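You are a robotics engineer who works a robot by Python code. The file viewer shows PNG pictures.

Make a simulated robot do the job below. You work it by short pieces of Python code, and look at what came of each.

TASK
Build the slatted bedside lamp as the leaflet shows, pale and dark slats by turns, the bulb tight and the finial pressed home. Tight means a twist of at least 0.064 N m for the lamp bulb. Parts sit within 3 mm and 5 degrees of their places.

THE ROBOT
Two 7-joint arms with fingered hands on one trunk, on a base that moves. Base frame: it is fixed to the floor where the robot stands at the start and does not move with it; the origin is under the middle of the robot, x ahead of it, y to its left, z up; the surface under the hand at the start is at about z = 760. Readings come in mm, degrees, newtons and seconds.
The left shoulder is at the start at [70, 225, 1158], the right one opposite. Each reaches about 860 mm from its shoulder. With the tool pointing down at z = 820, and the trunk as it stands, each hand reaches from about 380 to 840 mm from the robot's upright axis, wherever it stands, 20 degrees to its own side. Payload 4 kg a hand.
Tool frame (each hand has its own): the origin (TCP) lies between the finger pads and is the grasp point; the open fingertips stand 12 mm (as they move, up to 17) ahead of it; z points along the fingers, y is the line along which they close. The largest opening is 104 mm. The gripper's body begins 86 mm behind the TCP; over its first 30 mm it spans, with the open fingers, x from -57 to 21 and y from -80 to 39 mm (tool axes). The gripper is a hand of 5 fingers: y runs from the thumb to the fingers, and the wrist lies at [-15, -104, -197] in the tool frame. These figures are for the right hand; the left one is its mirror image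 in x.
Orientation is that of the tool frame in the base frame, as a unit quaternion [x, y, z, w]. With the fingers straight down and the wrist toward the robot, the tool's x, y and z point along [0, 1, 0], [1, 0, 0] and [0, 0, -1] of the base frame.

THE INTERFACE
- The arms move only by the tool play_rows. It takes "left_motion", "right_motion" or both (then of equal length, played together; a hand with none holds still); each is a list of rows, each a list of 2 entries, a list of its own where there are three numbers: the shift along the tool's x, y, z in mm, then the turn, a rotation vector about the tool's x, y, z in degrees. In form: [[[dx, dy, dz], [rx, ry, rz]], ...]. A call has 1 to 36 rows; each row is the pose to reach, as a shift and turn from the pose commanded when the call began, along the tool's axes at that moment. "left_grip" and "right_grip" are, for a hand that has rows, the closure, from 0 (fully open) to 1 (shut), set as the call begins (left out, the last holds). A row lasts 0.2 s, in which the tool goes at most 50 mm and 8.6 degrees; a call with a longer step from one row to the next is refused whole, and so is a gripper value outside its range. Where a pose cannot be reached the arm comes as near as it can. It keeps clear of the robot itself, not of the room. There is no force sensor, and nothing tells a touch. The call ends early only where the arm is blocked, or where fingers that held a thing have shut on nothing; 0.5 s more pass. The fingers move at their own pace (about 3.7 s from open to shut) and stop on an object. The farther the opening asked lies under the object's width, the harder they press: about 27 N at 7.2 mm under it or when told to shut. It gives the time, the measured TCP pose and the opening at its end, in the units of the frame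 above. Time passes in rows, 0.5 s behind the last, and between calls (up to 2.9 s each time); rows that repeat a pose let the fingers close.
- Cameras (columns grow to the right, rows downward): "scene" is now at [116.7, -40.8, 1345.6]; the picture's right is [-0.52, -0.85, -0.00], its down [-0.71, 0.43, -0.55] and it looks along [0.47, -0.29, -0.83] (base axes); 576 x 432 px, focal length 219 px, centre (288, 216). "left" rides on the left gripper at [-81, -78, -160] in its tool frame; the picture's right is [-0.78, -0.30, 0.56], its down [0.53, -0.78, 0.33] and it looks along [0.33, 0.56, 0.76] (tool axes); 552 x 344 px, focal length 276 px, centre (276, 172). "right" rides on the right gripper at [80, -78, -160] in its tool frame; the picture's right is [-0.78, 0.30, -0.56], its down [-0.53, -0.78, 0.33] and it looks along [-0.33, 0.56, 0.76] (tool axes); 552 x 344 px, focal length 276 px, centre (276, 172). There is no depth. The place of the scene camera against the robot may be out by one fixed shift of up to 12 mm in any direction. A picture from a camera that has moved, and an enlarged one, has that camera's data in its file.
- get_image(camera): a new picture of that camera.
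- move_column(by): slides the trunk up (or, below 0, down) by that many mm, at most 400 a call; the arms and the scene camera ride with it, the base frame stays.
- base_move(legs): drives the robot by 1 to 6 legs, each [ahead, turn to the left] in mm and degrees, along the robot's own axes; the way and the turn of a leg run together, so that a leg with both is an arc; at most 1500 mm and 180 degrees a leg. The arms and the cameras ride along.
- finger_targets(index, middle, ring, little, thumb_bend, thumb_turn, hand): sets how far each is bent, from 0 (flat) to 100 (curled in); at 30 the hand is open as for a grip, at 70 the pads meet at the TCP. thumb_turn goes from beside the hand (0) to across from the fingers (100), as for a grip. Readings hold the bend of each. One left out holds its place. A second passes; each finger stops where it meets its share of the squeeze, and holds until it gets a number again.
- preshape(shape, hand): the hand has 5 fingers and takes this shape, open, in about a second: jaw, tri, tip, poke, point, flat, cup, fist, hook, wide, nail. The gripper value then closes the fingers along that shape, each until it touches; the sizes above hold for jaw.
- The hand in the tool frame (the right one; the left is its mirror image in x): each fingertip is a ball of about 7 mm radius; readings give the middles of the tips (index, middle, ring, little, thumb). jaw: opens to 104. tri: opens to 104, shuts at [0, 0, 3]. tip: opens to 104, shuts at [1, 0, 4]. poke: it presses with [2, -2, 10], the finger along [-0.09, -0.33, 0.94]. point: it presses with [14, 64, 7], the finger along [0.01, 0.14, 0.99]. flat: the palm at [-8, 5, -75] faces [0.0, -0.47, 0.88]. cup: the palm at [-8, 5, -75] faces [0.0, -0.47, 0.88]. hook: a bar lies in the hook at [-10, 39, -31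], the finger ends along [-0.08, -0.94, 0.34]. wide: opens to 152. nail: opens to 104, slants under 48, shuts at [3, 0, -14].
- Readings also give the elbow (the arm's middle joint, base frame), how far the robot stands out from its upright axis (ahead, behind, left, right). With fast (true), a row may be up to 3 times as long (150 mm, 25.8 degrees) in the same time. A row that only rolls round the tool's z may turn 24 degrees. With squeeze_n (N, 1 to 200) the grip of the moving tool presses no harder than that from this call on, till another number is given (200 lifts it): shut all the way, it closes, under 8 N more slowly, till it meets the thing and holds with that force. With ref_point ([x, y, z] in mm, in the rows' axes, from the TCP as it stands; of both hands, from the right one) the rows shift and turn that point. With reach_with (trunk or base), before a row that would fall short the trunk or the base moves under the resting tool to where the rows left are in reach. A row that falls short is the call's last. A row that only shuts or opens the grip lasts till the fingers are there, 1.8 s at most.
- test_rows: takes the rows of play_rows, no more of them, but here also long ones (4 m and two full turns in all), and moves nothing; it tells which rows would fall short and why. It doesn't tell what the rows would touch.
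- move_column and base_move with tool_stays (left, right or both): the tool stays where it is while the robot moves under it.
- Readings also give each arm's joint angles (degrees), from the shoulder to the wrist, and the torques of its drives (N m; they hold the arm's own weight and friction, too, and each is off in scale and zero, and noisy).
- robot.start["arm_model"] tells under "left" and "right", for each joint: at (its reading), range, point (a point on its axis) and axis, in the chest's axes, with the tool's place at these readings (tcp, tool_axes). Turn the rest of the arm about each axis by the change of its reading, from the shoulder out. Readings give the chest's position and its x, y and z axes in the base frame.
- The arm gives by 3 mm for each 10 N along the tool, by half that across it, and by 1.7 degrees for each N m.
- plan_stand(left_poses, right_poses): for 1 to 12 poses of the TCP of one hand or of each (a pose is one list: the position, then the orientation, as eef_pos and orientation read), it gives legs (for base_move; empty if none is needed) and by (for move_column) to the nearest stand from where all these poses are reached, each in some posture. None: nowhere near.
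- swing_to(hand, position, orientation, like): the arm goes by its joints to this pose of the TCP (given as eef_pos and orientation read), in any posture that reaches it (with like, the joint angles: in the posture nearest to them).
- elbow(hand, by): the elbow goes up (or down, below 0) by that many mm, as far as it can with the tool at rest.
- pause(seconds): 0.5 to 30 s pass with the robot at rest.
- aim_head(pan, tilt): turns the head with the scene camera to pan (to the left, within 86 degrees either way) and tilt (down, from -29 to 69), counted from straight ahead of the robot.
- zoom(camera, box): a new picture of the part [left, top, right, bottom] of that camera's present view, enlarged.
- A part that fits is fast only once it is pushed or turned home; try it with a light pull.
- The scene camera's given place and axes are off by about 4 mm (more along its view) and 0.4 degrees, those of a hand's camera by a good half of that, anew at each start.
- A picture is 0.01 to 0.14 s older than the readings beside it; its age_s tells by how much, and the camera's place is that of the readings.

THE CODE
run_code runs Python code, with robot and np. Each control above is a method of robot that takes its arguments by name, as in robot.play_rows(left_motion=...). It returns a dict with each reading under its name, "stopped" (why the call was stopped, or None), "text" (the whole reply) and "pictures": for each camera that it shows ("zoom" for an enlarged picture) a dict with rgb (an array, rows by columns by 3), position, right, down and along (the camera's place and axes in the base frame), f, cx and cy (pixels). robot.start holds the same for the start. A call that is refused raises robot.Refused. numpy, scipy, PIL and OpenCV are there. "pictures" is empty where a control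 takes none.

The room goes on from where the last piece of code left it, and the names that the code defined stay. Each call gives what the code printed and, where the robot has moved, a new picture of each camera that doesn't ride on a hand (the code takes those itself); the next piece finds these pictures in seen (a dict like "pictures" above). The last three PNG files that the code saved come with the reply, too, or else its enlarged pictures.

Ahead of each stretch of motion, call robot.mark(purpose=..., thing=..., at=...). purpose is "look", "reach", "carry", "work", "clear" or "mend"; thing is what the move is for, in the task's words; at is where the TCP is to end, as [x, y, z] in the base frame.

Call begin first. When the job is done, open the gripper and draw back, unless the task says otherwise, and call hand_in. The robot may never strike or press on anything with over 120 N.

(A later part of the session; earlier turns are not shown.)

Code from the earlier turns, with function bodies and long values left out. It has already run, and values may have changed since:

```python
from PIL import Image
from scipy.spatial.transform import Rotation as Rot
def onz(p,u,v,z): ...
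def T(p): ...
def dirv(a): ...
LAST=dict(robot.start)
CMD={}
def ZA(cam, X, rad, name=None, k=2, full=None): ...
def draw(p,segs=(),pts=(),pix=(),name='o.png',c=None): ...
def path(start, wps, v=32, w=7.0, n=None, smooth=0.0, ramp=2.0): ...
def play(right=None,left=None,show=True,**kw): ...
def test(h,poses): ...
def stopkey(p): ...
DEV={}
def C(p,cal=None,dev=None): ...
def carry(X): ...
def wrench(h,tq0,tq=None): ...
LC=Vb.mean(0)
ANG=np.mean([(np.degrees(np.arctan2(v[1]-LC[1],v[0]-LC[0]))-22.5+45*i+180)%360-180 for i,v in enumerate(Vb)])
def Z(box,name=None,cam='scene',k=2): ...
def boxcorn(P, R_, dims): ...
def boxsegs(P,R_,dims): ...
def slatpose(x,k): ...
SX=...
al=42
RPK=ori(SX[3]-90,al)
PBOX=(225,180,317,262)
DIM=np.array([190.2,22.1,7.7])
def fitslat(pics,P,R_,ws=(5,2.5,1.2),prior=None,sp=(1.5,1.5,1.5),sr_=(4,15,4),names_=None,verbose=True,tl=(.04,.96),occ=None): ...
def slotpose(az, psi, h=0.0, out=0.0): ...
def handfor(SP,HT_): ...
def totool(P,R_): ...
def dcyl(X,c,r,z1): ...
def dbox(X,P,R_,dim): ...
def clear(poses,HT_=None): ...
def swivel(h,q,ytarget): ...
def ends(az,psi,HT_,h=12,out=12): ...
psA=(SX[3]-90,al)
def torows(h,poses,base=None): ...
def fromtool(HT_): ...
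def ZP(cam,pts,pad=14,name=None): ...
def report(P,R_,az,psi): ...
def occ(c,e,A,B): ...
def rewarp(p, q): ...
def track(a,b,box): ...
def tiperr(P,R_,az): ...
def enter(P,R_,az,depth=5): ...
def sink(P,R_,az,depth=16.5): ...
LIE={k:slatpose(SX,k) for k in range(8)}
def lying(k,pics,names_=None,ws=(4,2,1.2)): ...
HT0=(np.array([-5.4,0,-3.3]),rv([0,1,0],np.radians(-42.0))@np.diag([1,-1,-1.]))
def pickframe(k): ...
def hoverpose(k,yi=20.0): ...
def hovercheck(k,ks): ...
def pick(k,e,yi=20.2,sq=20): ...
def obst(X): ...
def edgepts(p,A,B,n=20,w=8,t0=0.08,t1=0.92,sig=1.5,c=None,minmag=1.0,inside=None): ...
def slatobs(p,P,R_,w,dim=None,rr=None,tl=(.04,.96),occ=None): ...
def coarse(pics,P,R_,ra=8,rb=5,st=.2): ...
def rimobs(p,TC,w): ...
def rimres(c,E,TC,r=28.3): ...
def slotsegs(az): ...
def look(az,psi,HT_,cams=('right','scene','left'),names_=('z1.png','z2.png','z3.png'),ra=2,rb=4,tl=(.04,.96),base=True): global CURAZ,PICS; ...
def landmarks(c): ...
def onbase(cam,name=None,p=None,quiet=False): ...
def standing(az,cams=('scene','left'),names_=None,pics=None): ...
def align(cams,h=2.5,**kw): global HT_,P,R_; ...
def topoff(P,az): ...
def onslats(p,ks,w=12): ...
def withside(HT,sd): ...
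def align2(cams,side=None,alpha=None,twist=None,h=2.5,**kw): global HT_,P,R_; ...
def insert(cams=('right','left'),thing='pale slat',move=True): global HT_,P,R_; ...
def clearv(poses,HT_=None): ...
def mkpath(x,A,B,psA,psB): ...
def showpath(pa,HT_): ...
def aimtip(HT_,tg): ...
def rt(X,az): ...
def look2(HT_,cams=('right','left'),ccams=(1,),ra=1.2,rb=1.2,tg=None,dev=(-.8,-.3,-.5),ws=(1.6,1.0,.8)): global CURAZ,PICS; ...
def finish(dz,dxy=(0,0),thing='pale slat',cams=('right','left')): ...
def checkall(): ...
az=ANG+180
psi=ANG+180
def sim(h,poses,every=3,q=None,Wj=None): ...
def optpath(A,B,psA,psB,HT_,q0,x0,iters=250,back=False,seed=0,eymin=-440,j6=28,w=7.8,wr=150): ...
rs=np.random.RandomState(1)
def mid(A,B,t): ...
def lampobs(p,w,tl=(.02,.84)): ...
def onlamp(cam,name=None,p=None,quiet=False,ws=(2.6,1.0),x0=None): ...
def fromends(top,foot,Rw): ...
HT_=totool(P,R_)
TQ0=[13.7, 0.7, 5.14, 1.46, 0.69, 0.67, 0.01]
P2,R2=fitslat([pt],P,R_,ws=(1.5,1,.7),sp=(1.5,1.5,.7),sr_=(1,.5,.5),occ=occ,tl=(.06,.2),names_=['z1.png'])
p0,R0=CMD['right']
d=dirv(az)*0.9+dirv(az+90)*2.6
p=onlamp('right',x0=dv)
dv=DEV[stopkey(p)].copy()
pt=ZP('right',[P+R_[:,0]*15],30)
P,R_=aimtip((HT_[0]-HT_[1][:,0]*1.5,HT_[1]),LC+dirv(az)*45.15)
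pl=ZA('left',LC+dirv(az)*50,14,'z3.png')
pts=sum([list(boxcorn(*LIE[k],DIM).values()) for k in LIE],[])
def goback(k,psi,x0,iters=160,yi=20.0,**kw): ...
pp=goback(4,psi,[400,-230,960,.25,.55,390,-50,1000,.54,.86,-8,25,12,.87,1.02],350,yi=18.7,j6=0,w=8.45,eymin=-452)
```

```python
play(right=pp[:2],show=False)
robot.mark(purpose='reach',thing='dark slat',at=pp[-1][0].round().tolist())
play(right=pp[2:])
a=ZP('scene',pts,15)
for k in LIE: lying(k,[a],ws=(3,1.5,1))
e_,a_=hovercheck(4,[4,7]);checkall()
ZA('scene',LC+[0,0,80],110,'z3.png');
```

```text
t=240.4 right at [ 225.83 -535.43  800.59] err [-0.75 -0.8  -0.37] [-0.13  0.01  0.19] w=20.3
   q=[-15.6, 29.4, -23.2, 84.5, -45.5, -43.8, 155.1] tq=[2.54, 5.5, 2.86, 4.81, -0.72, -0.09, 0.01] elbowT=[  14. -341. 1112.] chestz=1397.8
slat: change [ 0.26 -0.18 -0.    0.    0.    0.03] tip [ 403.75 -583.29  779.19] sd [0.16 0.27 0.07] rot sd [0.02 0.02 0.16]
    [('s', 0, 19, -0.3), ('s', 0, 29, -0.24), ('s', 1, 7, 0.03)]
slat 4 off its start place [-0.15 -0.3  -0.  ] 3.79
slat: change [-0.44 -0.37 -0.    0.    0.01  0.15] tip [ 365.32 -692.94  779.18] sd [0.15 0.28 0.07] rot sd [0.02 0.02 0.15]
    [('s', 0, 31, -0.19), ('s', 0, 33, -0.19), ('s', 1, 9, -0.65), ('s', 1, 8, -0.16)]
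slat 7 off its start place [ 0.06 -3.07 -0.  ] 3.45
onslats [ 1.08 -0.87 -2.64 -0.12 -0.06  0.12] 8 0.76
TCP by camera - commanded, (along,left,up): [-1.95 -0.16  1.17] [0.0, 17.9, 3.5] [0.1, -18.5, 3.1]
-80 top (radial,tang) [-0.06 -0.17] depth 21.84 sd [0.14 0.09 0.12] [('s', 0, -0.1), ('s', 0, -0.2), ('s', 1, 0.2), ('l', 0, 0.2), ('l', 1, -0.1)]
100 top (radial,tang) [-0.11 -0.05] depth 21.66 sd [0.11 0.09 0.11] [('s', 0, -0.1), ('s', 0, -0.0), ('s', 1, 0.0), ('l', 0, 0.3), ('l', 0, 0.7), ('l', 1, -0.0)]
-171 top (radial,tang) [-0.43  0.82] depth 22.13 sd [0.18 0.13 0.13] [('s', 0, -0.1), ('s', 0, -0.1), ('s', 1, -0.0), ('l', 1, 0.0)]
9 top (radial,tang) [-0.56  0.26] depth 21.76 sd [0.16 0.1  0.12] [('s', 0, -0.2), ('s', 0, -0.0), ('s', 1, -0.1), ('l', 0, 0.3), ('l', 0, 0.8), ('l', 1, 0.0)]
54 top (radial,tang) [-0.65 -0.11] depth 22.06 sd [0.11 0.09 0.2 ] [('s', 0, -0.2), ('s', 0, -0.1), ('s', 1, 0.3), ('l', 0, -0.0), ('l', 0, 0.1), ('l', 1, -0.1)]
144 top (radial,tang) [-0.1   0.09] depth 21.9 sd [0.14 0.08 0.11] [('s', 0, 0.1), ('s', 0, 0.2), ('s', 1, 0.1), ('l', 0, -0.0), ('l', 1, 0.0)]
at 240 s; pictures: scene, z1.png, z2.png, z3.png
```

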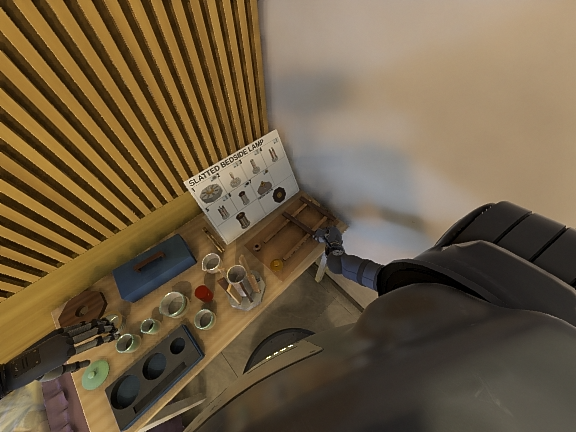

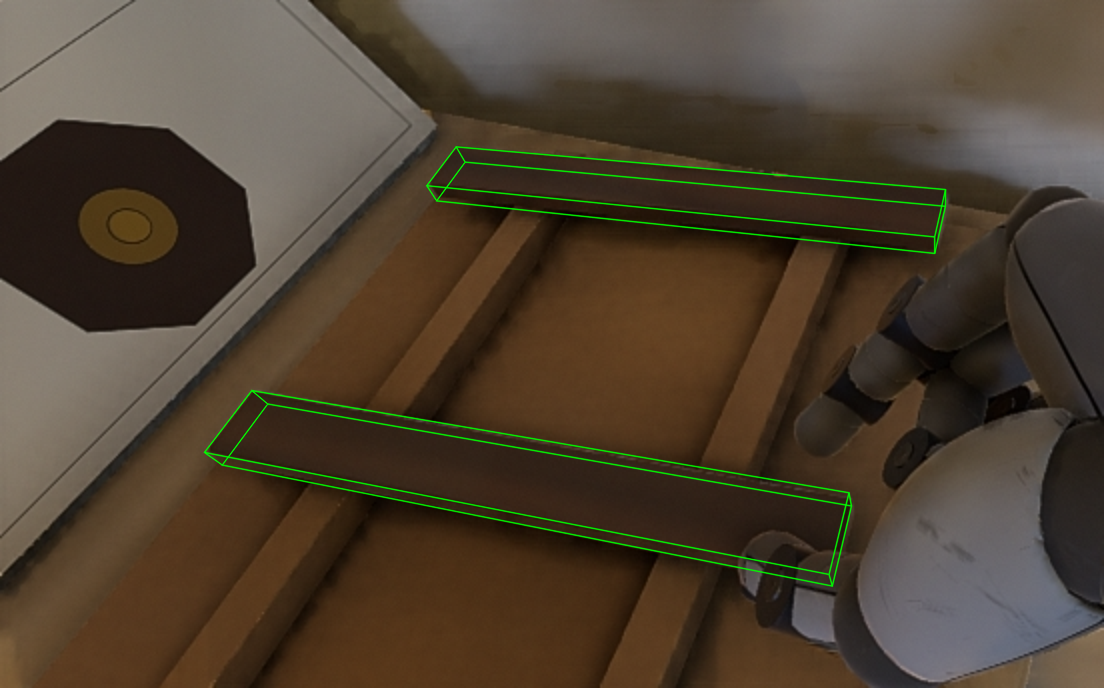

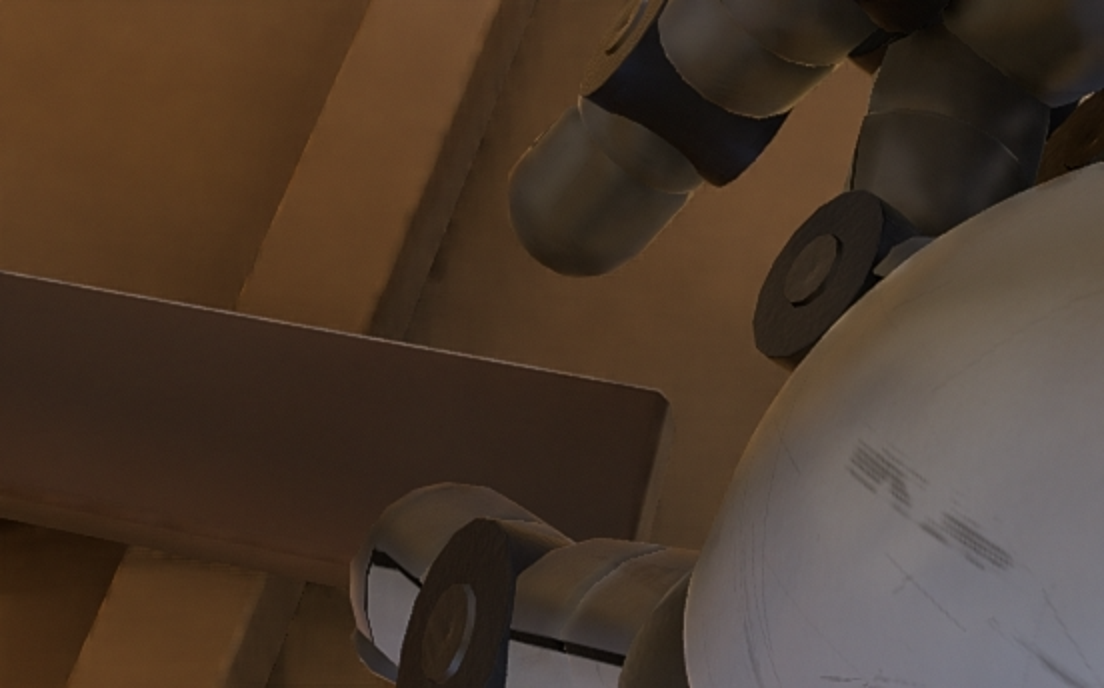

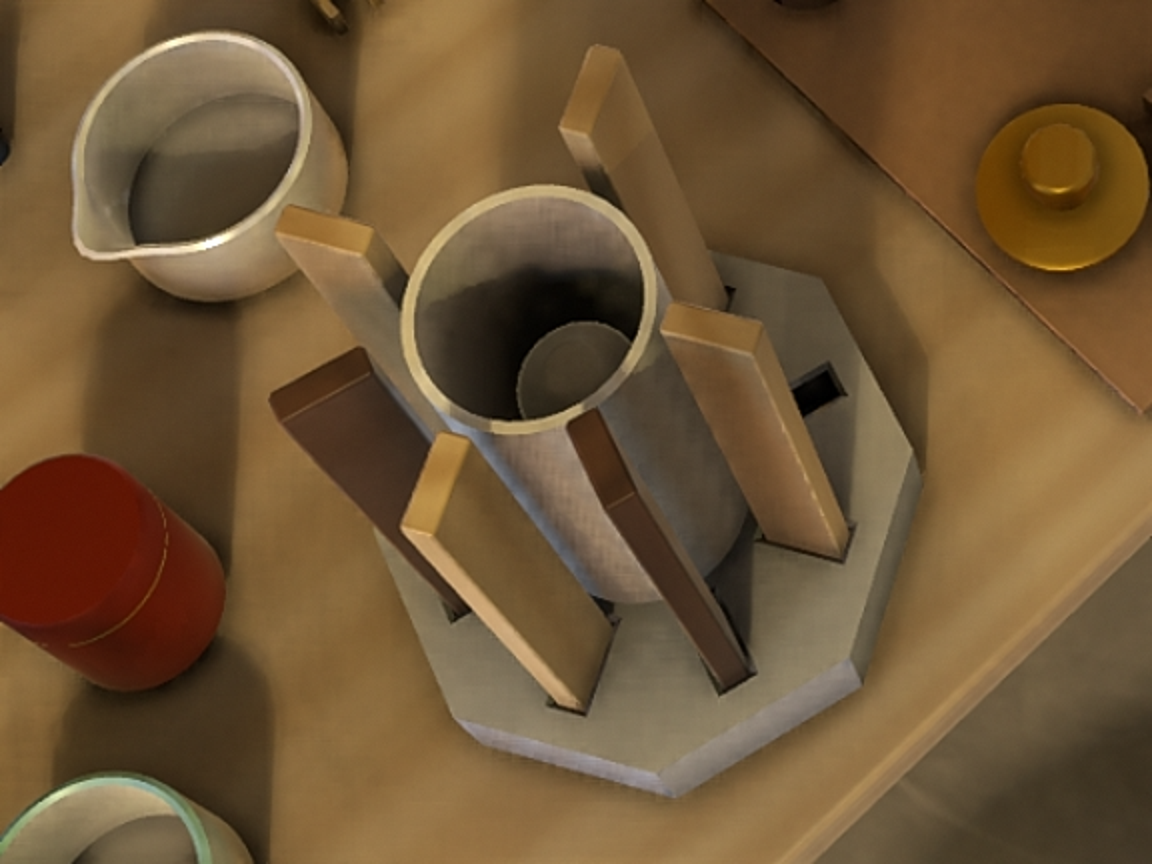

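```python
def pickfree(k,e):
    c,g_,lf=pickframe(k);c=c-e+lf*.5;up_=np.array([0,0,1.])
    play(right=path(CMD['right'],[(c+up_*11,RPK,6),(c,RPK,6)],ramp=1),right_grip=0.745,show=False)
    Z(PBOX,'z1.png',cam='right')
    play(right=[(c,RPK)]*3,right_grip=1.0,squeeze_n=11)
    print(LAST['right_fingertips'][0],LAST['right_fingertips'][4]);Z(PBOX,'z2.png',cam='right')
robot.mark(purpose='reach',thing='dark slat',at=pickframe(4)[0].round().tolist())
pickfree(4,e_+slatpose(SX,0)[1][:,0]*0.9)
del LIE[4]
az,psi=ANG,ANG+180;HT_=withside((HT0[0]+[-.5,0,-.5],HT0[1]),-.3)
B,psB=ends(az,psi,HT_,8,14);PL=[]
for sd,x0 in enumerate([[440,-260,985,.25,.64,480,-150,1000,.54,.9,15,5,10,.87,1.02],[430,-260,985,.25,.6,520,-120,1010,.55,.9,20,15,14,.85,1.02]]):
    PL.append(optpath(CMD['right'],B,psA,psB,HT_,LAST['right_joint angles'],x0,300,j6=0,w=8.3,eymin=-452,seed=sd))
```

```text
t=243.2 right at [ 228.98 -533.66  781.72] err [ 0.56 -0.28  0.93] [-0.09  0.04  0.24] w=16.2
   q=[-15.2, 24.8, -19.8, 79.4, -50.5, -39.6, 155.4] tq=[2.94, 5.03, 2.34, 4.96, -0.61, -0.16, -0.02] elbowT=[  20. -315. 1099.] chestz=1398.1
[-0.3, 14.4, 3.8] [-0.1, -17.9, 3.6]
38.3 38 {'ey': -452, 'er': np.float64(0.001), 'mg': 13, 'j6': 3, 'dq': 11, 'q': array([  83.,   18., -134.,   69.,  -10.,   65.,  -11.]), 'wr': 335} [ 512.33 -242.2   964.43    0.27    0.48  543.3  -126.63 1003.48    0.59    1.04   20.11  -17.64   16.73    0.69    1.03] {'hand-tube': (31, 37), 'hand-table': (10, 0), 'hand-slats': (21, 37), 'slat-tube': (20, 37), 'slat-base': (8, 37), 'slat-table': (9, 1), 'slat-jug': (37, 26), 'slat-slats': (27, 37), 'slat-holder': (39, 8)}
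38.2 39 {'ey': -452, 'er': np.float64(0.001), 'mg': 18, 'j6': 4, 'dq': 11, 'q': array([  80.,   20., -128.,   69.,  -16.,   66.,   -7.]), 'wr': 301} [ 478.61 -229.11  982.78    0.31    0.65  520.   -135.21  998.11    0.51    1.01   15.42   -6.89   14.94    0.68    1.05] {'hand-tube': (31, 38), 'hand-table': (10, 0), 'hand-slats': (21, 38), 'slat-tube': (20, 38), 'slat-base': (8, 38), 'slat-table': (9, 1), 'slat-jug': (36, 27), 'slat-slats': (26, 35), 'slat-holder': (29, 8)}
at 243 s; pictures: scene, z1.png, z2.png
```

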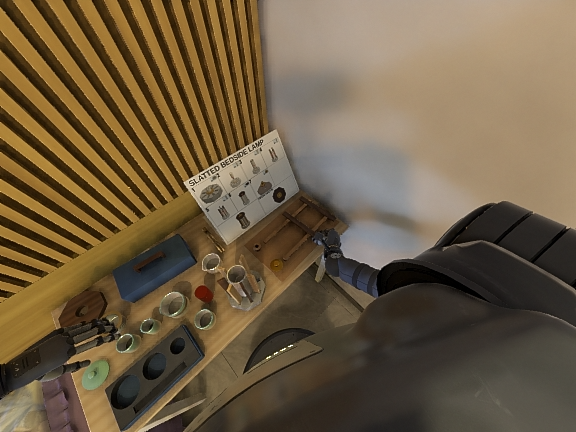

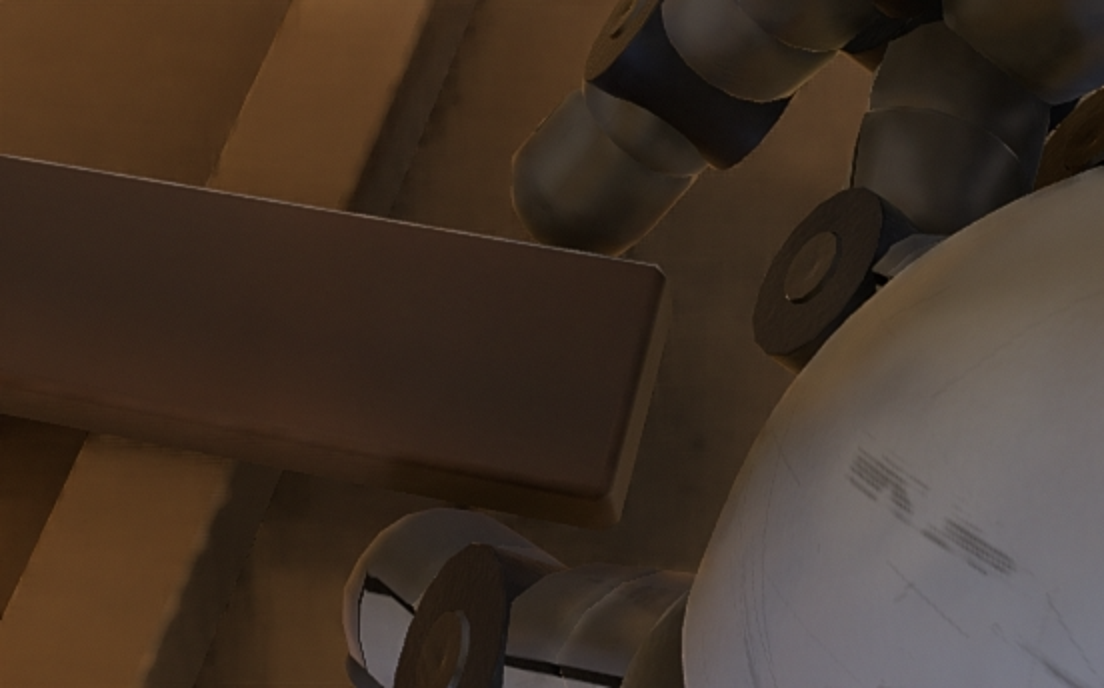

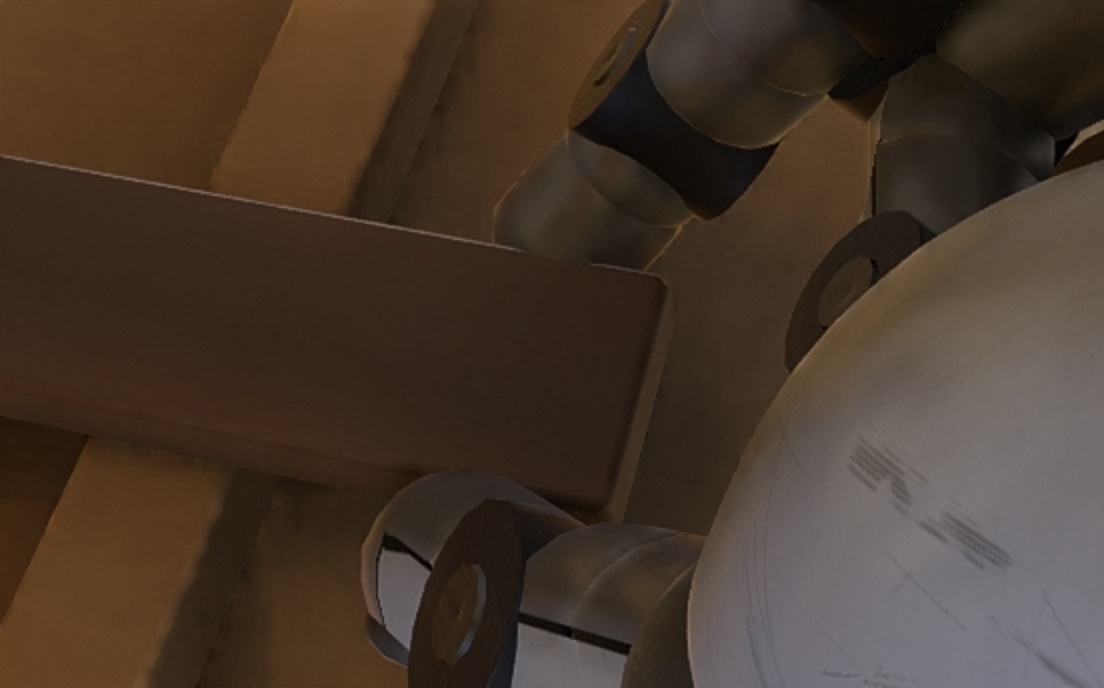

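```python
xa,pa=PL[0];showpath(pa[::2],HT_)
rob=[(lambda s:(s['ey'],s['dq'],int(s['q'][4])))(sim('right',pa,0,np.array(LAST['right_joint angles'])+rs.randn(7)*4)) for _ in range(6)];print(rob)
H4=withside(HT_,-3.7);print({n:round(float(d.min())) for n,d in clearv(pa,H4).items() if d.min()<70})
if test('right',pa) and min(r[0] for r in rob)>-460 and max(r[1] for r in rob)<15 and clearv(pa,H4)['slat-slats'].min()>18:
    robot.mark(purpose='carry',thing='dark slat',at=handfor(slotpose(az,psi,-15),HT_)[0].round().tolist())
    play(right=pa[:35]+[mid(pa[34],pa[35],.6)])
    onbase('left',quiet=True); P,R_=look(az,psi,withside(HT_,-1.5),cams=('right','left'),ra=4,rb=5)
    print(LAST['right_fingertips'][0],LAST['right_fingertips'][4])
    draw(PICS[0],boxsegs(P,R_,DIM)+slotsegs(az),name='z2.png');draw(PICS[1],boxsegs(P,R_,DIM)+slotsegs(az),name='z3.png')
```

```text
[[ 419 -402  788  601 -389  787  276  197]
 [ 421 -398  843  603 -378  837  269  201]
 [ 444 -362  887  613 -301  852  215  192]
 [ 466 -327  915  610 -231  853  162  172]
 [ 486 -293  937  595 -174  849  116  155]
 [ 504 -261  955  572 -133  844   79  130]
 [ 515 -235  968  546 -112  835   50  110]
 [ 523 -213  977  524 -110  826   33   95]
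 [ 530 -194  985  513 -120  818   32   84]
 [ 535 -175  992  514 -133  815   43   75]
 [ 540 -157  998  528 -143  815   56   68]
 [ 543 -138 1002  549 -142  819   65   63]
 [ 541 -112 1003  554 -116  821   55   57]
 [ 535  -85 1001  546  -85  818   50   47]
 [ 530  -79  998  538  -77  815   43   39]
 [ 524  -77  995  530  -73  812   38   34]
 [ 519  -76  991  522  -72  808   33   31]
 [ 514  -75  987  515  -72  804   29   27]
 [ 509  -74  984  510  -73  801   28   21]]
[(-452, 11, -10), (-452, 11, -12), (-452, 11, -11), (-452, 11, -10), (-452, 11, -9), (-452, 11, -9)]
{'hand-tube': 31, 'hand-table': 10, 'hand-slats': 21, 'hand-lying': 67, 'slat-tube': 23, 'slat-base': 8, 'slat-leaf': 44, 'slat-fin': 60, 'slat-table': 9, 'slat-jug': 43, 'slat-slats': 24, 'slat-holder': 38}
38 rows: every row is in reach
t=250.9 right at [ 441.26 -268.33  986.91] err [-0.9   0.48  0.86] [ 0.26 -0.06  0.31] w=16.2
   q=[81.0, 23.9, -128.8, 75.6, -11.6, 56.3, -5.3] tq=[16.57, 0.02, 5.04, 0.31, 0.63, 0.67, 0.08] elbowT=[ 375. -377. 1339.] chestz=1399.8
right dev [-0.52  0.61 -1.08 -0.03 -0.04 -0.07] res [ 0.3  0.5 -0.4  0.  -0.2  0.5  0.5  1.3]
coarse [0.  0.6 0.4] 5.82
slat: change [-0.94  0.91 -1.47  2.46 -0.62 -0.22] tip [ 449.09 -270.62  803.86] sd [0.08 0.12 0.06] rot sd [0.82 0.12 0.09]
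    [('r', 0, 31, -0.16), ('r', 0, 34, 0.05), ('r', 1, 9, 0.02), ('r', 1, 9, -0.05), ('l', 0, 8, 0.02), ('l', 0, 34, -0.61), ('l', 1, 9, -0.06), ('l', 1, 9, -0.12), ('r', 0, 10, -0.08), ('r', 0, 16, 0.03), ('r', 1, 9, -0.06), ('l', 0, 11, -0.42), ('l', 1, 9, 0.11)]
tip (radial,tang,up) [23.87  1.79 11.23] rot (twist,pivot,side) [12.13  0.23  1.7 ]
end in tool [-7.61 -0.56 -3.37] alpha 41.98 side -1.97 width axis [0.003, -0.998, -0.055] pinch in slat [10.08 -0.92 -0.11]
[-0.3, 14.4, 3.8] [-0.1, -17.9, 3.6]
at 251 s; pictures: scene, z1.png, z2.png, z3.png
```

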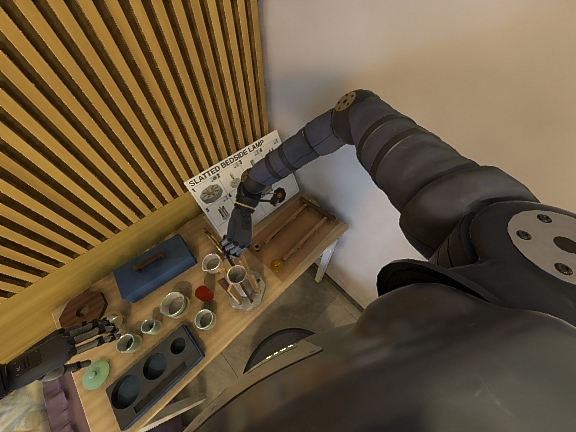

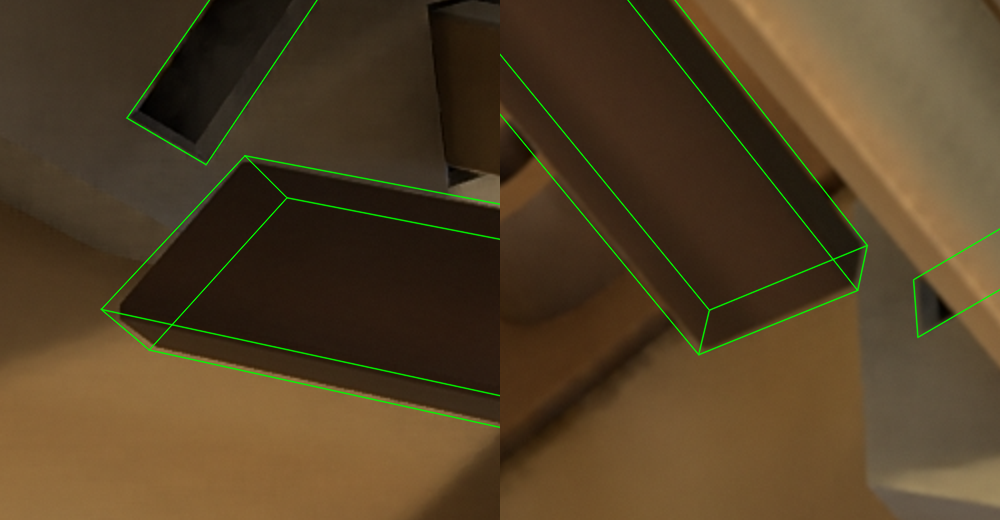

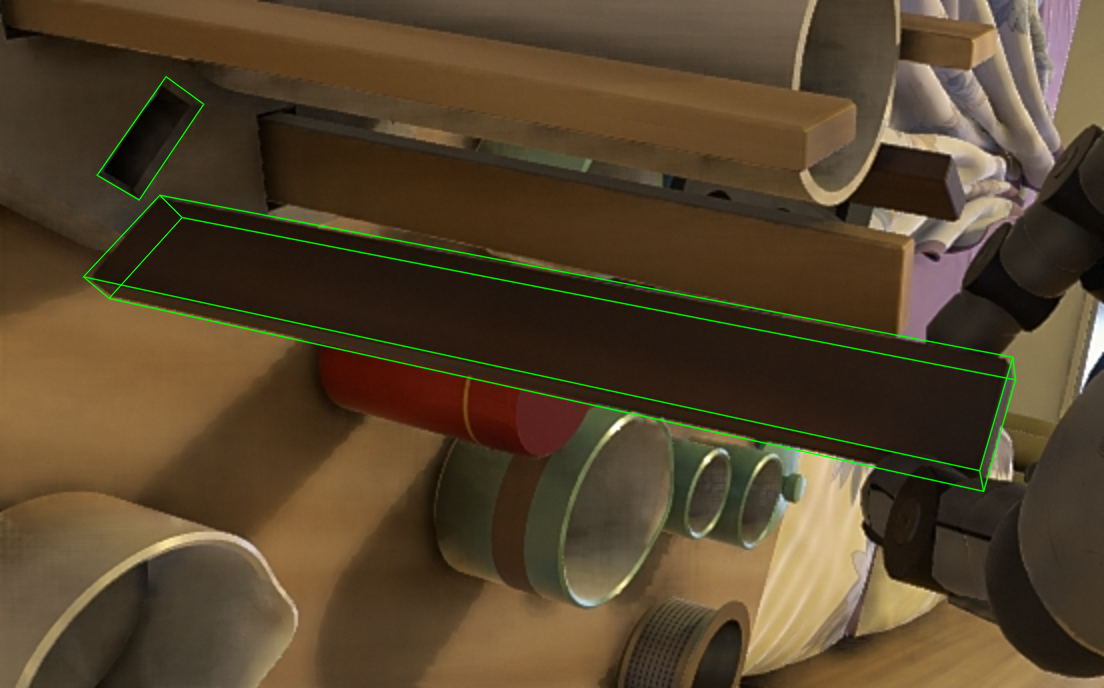

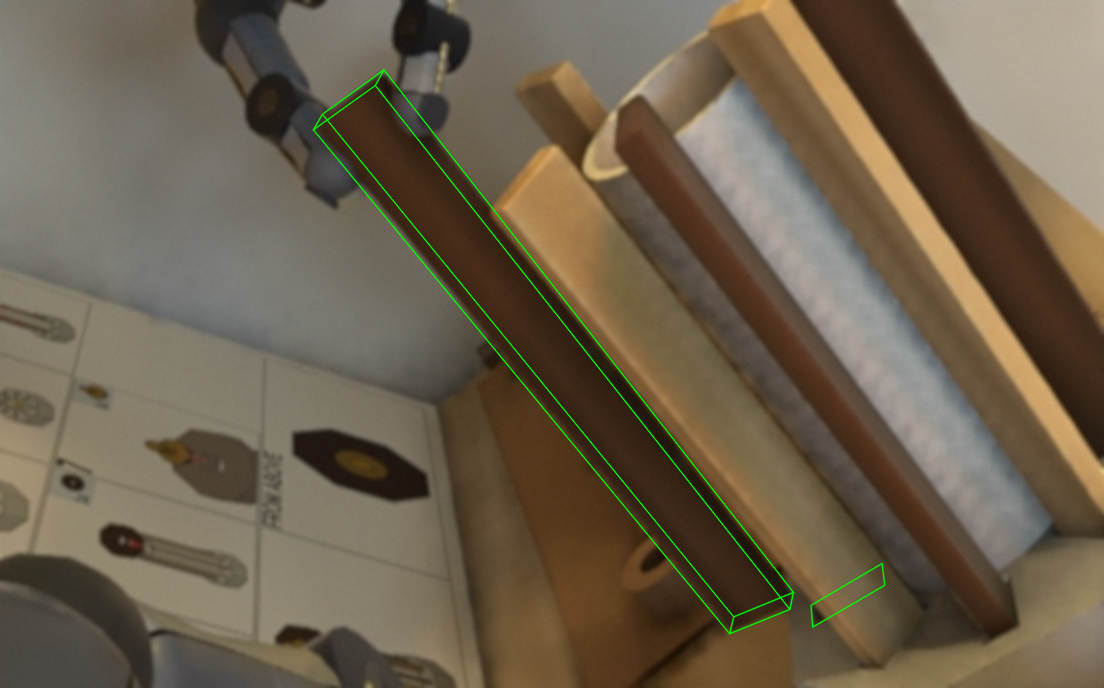

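```python
HT_=withside(totool(P,R_),.2);HT_=(HT_[0],HT_[1]@Rot.from_euler('x',-1.2,degrees=True).as_matrix())
pp=path(CMD['right'],[handfor(slotpose(az,psi,2.5),HT_)],v=8,w=4,ramp=1.5)
play(right=pp);print(LAST['right_fingertips'][0],LAST['right_fingertips'][4])
onbase('left',quiet=True); P,R_=look(az,psi,HT_,cams=('right','left'),ra=1.5,rb=3)
TQ0=LAST['right_joint torques']
Image.fromarray(np.clip(PICS[2]['rgb']*2.5,0,255).astype(np.uint8)).save('z2.png')
```

```text
t=252.2 right at [ 425.12 -261.9   976.48] err [-1.35 -2.03 -0.96] [0.09 0.36 0.16] w=16.2
   q=[78.4, 20.7, -126.2, 69.8, -18.5, 67.1, -5.5] tq=[16.24, -0.04, 5.11, -0.11, 0.73, 0.68, 0.06] elbowT=[ 380. -359. 1323.] chestz=1395.3
[-0.3, 14.4, 3.8] [-0.1, -17.9, 3.6]
right dev [ 1.3   0.71 -0.24 -0.04  0.05 -0.08] res [ 0.4  0.9 -0.4  0.3  0.1  0.2  1.6  2.   1.6]
coarse [ 0.  -0.3 -0.2] 4.06
slat: change [ 0.69  1.43  4.65  0.23  1.72 -0.25] tip [ 428.55 -258.33  794.52] sd [0.11 0.16 0.09] rot sd [1.07 0.13 0.11]
    [('r', 0, 30, -0.34), ('r', 0, 30, -0.1), ('r', 1, 9, -0.12), ('r', 1, 9, -0.01), ('l', 0, 12, -0.05), ('l', 1, 9, 0.12), ('r', 0, 14, -0.1), ('r', 0, 14, -0.19), ('r', 1, 9, -0.0)]
tip (radial,tang,up) [ 0.01 -0.14  1.9 ] rot (twist,pivot,side) [ 0.24  1.42 -0.45]
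end in tool [-3.86 -2.01 -6.6 ] alpha 43.43 side -1.36 width axis [0.0, -0.999, -0.035] pinch in slat [ 9.55 -2.35 -4.76]
at 252 s; pictures: scene, z1.png, z2.png
```

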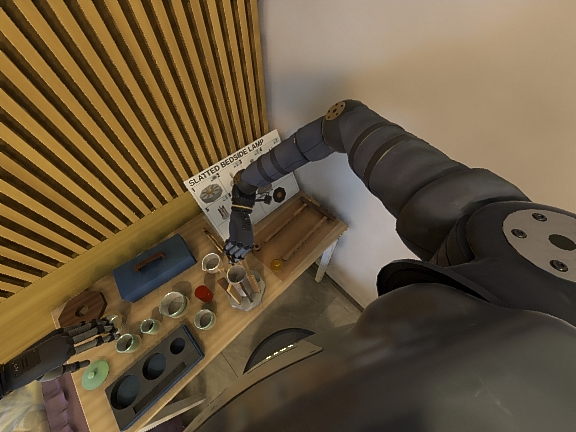

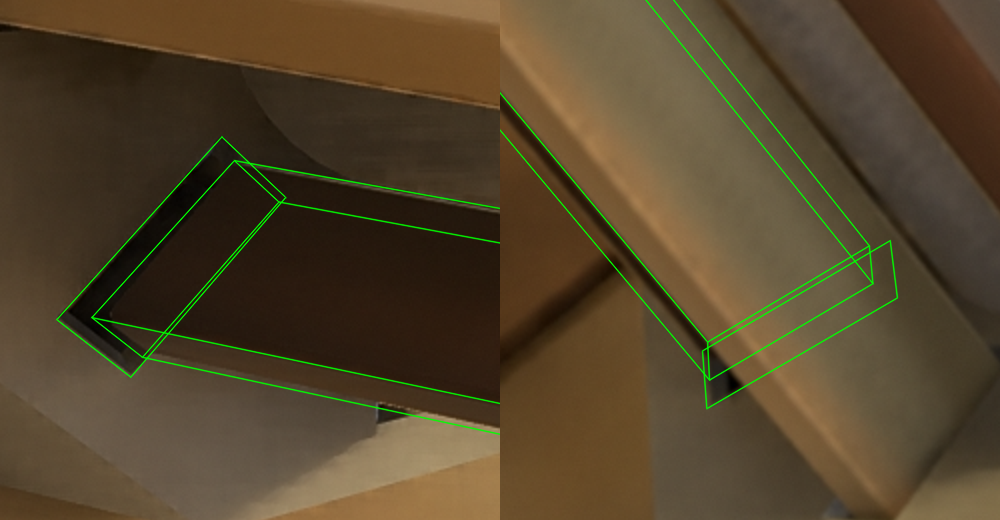

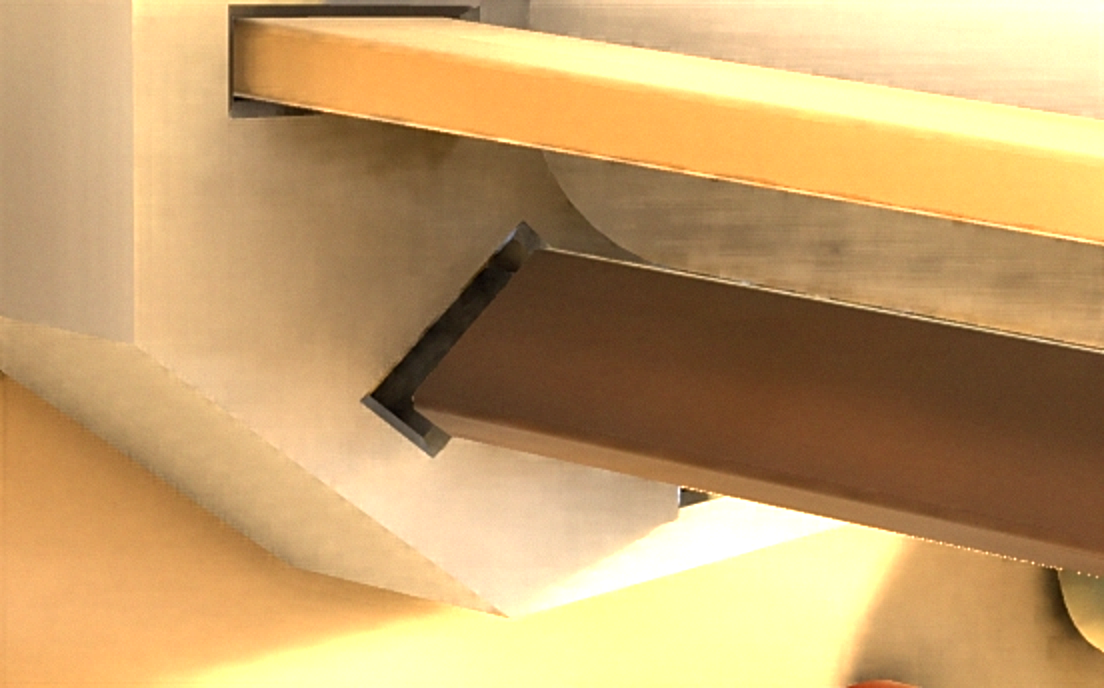

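```python
enter(P,R_,az,depth=5);print(wrench('right',TQ0),LAST['right_fingertips'][0],LAST['right_fingertips'][4])
p=onlamp('right');dv=DEV[stopkey(p)].copy();onbase('left',quiet=True)
P,R_=aimtip(HT_,LC+dirv(az)*45.15)
pt=ZP('right',list(boxcorn(P,R_,DIM).values()),16);pl=ZP('left',[P+R_[:,0]*15],30);ps=ZP('scene',[P+R_[:,0]*15],40)
P,R_=fitslat([pt,pl],P,R_,ws=(2.5,1.3,.8),sp=(1.5,1.5,1.5),sr_=(1,.5,.5),occ=occ);report(P,R_,az,psi);print(topoff(P,az))
draw(pl,boxsegs(P,R_,DIM),name='z1.png');draw(ps,boxsegs(P,R_,DIM),name='z3.png')
Image.fromarray(np.clip(ZA('right',LC+dirv(az)*45,35)['rgb']*2.5,0,255).astype(np.uint8)).save('z2.png')
```

```text
t=253.1 right at [ 427.68 -261.85  972.18] err [ 1.14 -2.11  1.63] [0.08 0.27 0.07] w=16.2
   q=[77.5, 20.2, -126.1, 68.5, -18.5, 67.3, -6.0] tq=[16.18, 0.02, 5.05, 0.05, 0.69, 0.63, 0.04] elbowT=[ 383. -360. 1317.] chestz=1395.3
([0.134, -0.007, 0.35, -0.026], [0.319, 0.41, 0.771, 0.035]) [-0.3, 14.4, 3.8] [-0.1, -17.9, 3.6]
right dev [ 1.29 -0.83  0.3   0.08  0.08 -0.1 ] res [(0, -0.8), (0, 1.9), (1, 1.0), (1, 0.8), (0, 0.4), (0, 0.5), (1, -0.3), (0, 0.3), (1, -2.1)]
slat: change [-0.79  0.44  1.1  -0.82 -0.57  0.03] tip [ 427.38 -260.9   789.03] sd [0.4  1.43 0.08] rot sd [0.96 0.43 0.23]
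    [('r', 0, 21, 0.42), ('r', 0, 31, 0.19), ('r', 1, 9, 0.03), ('l', 1, 9, -0.03)]
tip (radial,tang,up) [ 0.56 -2.91 -3.6 ] rot (twist,pivot,side) [-0.82 -0.62  0.04]
end in tool [-7.53 -0.99 -4.65] alpha 41.37 side -1.8 width axis [-0.018, -0.999, -0.027] pinch in slat [10.85 -1.34 -1.27]
[ 0.42 -0.86]
at 253 s; pictures: scene, z1.png, z3.png, z2.png
```

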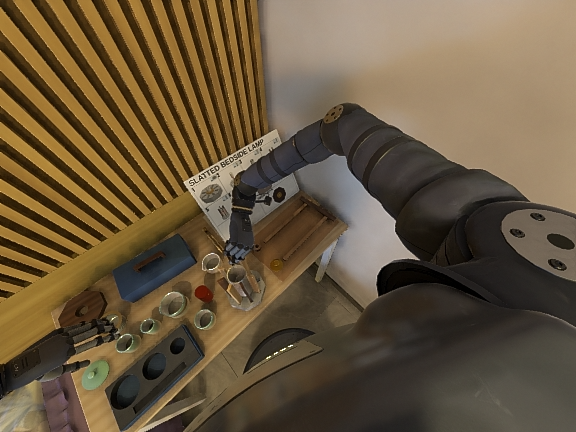

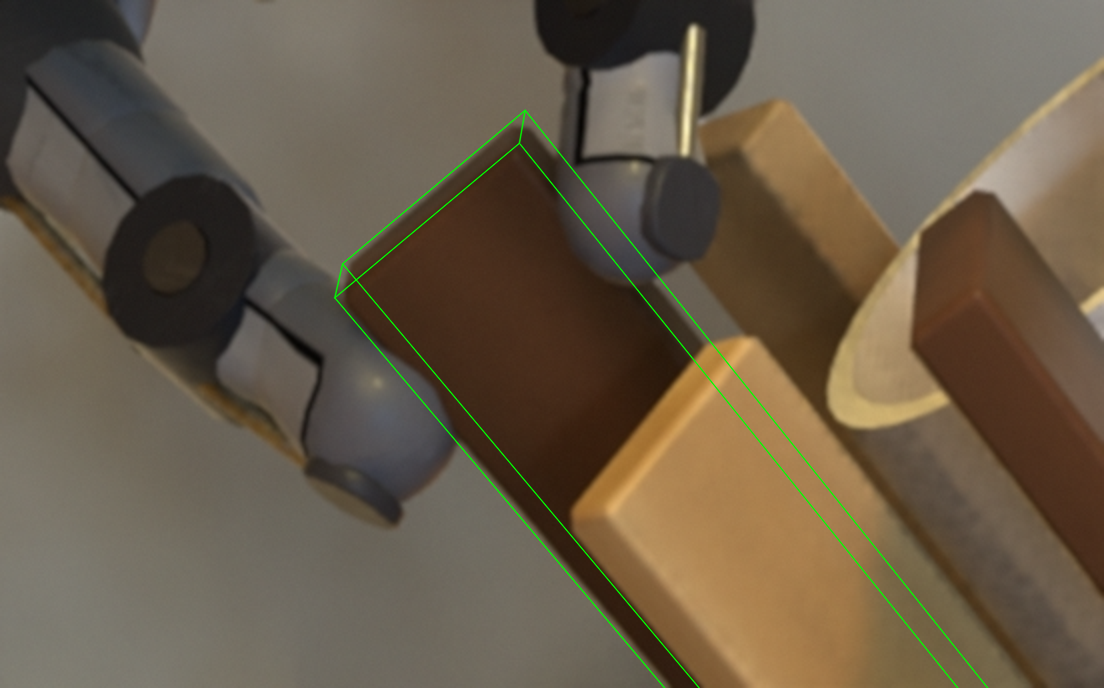

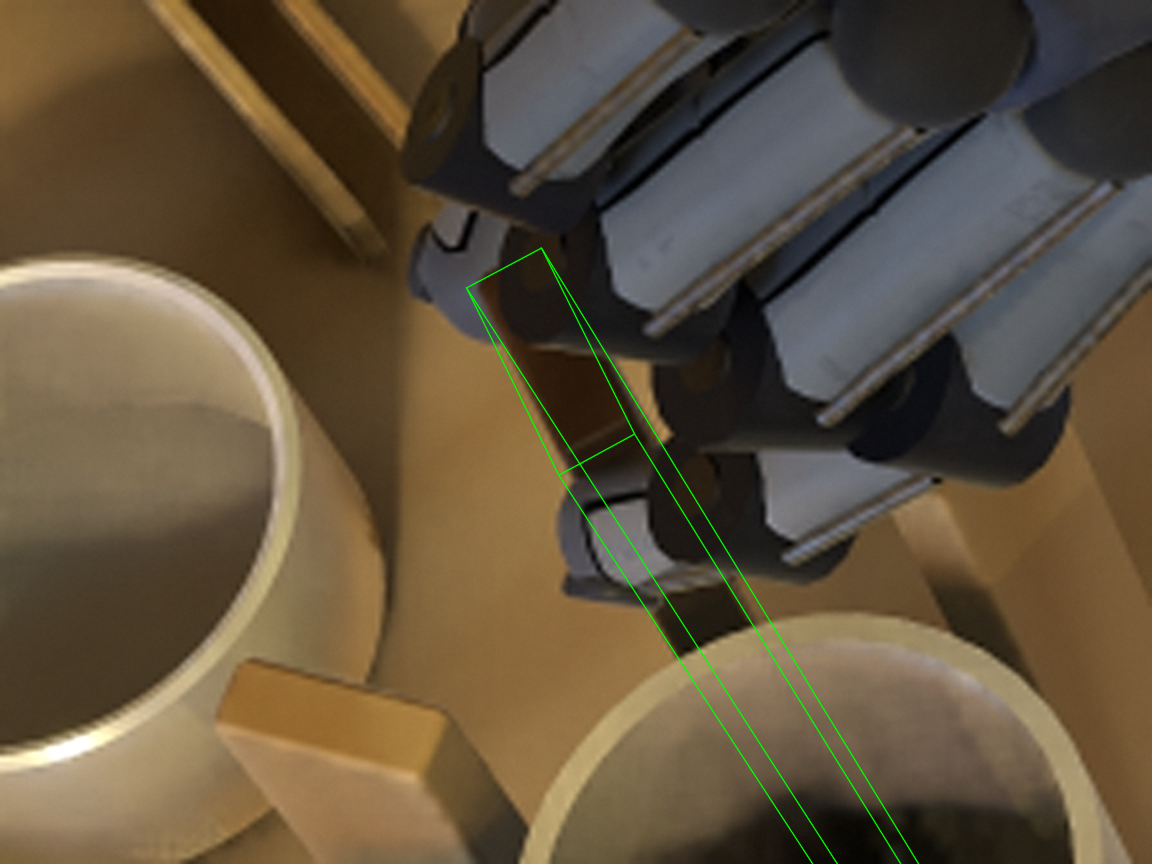

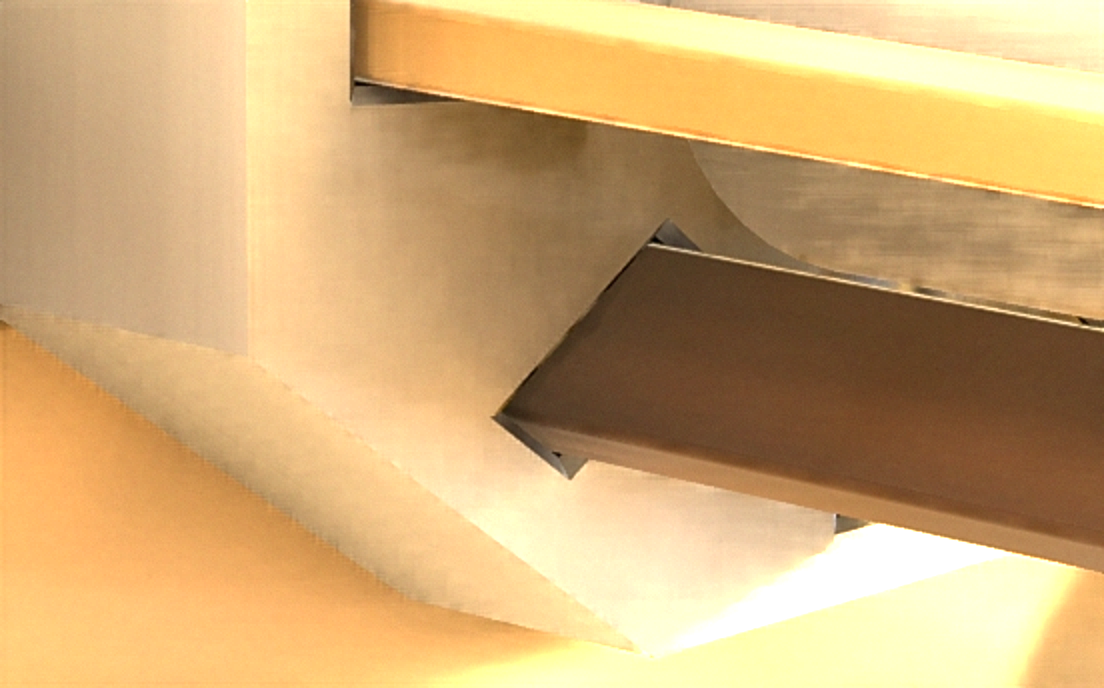

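```python
finish(11.3,(-.8,0.6),thing='dark slat');print(wrench('right',TQ0))
def hoverpose(k,yi=20.0):
    c,g_,lf=pickframe(k);return c+lf*1.0+[0,0,19],RPK
pp=goback(7,psi,[470,-290,945,.25,.5,500,-140,1000,.55,.95,8,-12,14,.75,1.03],380,yi=18.7,j6=0,w=8.45,eymin=-452)
sim('right',pp,3);print(np.array([T(p) for p,_ in pp]).round()[::2]);test('right',pp);cv=clearv(pp);print(np.round(cv['hand-slats']),np.round(cv['hand-wall']))
```

```text
{'hand-tube': 4.8, 'hand-slats': 4.3}
t=254.4 right at [ 424.35 -259.96  959.36] err [-1.88 -1.17  0.11] [0.05 0.31 0.07] w=16.2
   q=[75.8, 19.6, -126.0, 66.8, -18.8, 67.3, -6.9] tq=[16.09, -0.08, 4.72, -0.15, 0.68, 0.67, 0.1] elbowT=[ 384. -354. 1309.] chestz=1395.3
[0.5, 18.1, 4.2] [0.2, -19.8, 3.1]
([0.258, -0.062, -0.124, 0.003], [0.319, 0.407, 0.768, 0.035])
35.0 36 {'ey': -452, 'er': np.float64(0.0), 'mg': 21, 'j6': 3, 'dq': 10, 'q': array([-12.,  33., -13.,  73., -39., -28., 149.]), 'wr': 322} [ 489.31 -290.54  933.85    0.26    0.58  522.82 -108.42  990.2     0.54    0.91   24.46  -12.16    6.29    0.71    1.02] {'hand-tube': (25, 0), 'hand-wall': (2, 34), 'hand-table': (23, 35), 'hand-slats': (8, 0), 'hand-lying': (9, 35)}
0 [  76.   20. -126.   67.  -19.   67.   -7.] 0.0 el [ 382. -355. 1310.] wr [ 574. -227. 1102.]
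3 [  78.   24. -125.   75.  -17.   60.   -3.] 0.0 el [ 372. -378. 1324.] wr [ 557. -236. 1119.]
6 [  76.   34. -123.   91.  -12.   33.    2.] 0.0 el [ 334. -424. 1320.] wr [ 491. -247. 1119.]
9 [  67.   41. -114.  104.   -6.    3.    2.] 0.0 el [ 293. -448. 1290.] wr [ 425. -224. 1120.]
12 [ 49.  42. -97. 113. -10. -27.   5.] 0.0 el [ 251. -441. 1226.] wr [ 375. -176. 1123.]
15 [ 41.  37. -88. 117.  -9. -54.  14.] 0.0 el [ 245. -415. 1191.] wr [ 362. -132. 1141.]
18 [ 37.  33. -81. 116.  -7. -73.  25.] 0.0 el [ 242. -394. 1169.] wr [ 373. -113. 1153.]
21 [ 32.  35. -72. 114.  -4. -81.  39.] 0.0 el [ 219. -399. 1161.] wr [ 389. -140. 1151.]
24 [ 25.  40. -62. 112.   1. -81.  56.] 0.0 el [ 183. -418. 1163.] wr [ 400. -197. 1140.]
27 [ 17.  46. -51. 108.   5. -74.  74.] 0.0 el [ 137. -439. 1173.] wr [ 391. -269. 1119.]
30 [  5.  52. -41. 103.   3. -59.  97.] 0.0 el [  85. -452. 1186.] wr [ 355. -344. 1080.]
33 [ -8.  49. -28.  92. -10. -43. 124.] 0.0 el [  40. -434. 1174.] wr [ 308. -398. 1021.]
36 [-12.  34. -13.  75. -36. -29. 148.] 0.0 el [  27. -369. 1125.] wr [ 276. -422.  946.]
37 [-12.  33. -13.  73. -39. -28. 149.] 0.0 el [  31. -363. 1120.] wr [ 276. -421.  938.]
[[ 493.  -72.  962.]
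 [ 494.  -72.  976.]
 [ 499.  -71.  980.]
 [ 506.  -70.  982.]
 [ 513.  -70.  983.]
 [ 519.  -72.  985.]
 [ 522.  -77.  987.]
 [ 523.  -88.  989.]
 [ 523. -106.  990.]
 [ 521. -131.  986.]
 [ 515. -168.  976.]
 [ 506. -211.  962.]
 [ 497. -256.  947.]
 [ 487. -300.  930.]
 [ 475. -346.  911.]
 [ 462. -392.  889.]
 [ 449. -438.  866.]
 [ 435. -485.  840.]
 [ 425. -516.  809.]]
38 rows: every row is in reach
[ -4.  -1.   5.   9.  11.  12.  14.  16.  18.  19.  21.  23.  24.  26.  28.  31.  33.  35.  40.  46.  56.  64.  77.  90.  94.  98. 105. 119. 138. 160. 185.
 210. 236. 260. 283. 297. 301. 300.] [267. 267. 266. 263. 261. 264. 269. 273. 281. 292. 306. 322. 340. 357. 372. 384. 393. 401. 402. 397. 372. 345. 318. 290. 263. 237. 211. 187. 160. 134. 111.
  89.  69.  51.  33.  12.   2.   3.]
at 255 s; pictures: scene, z1.png, z2.png
```

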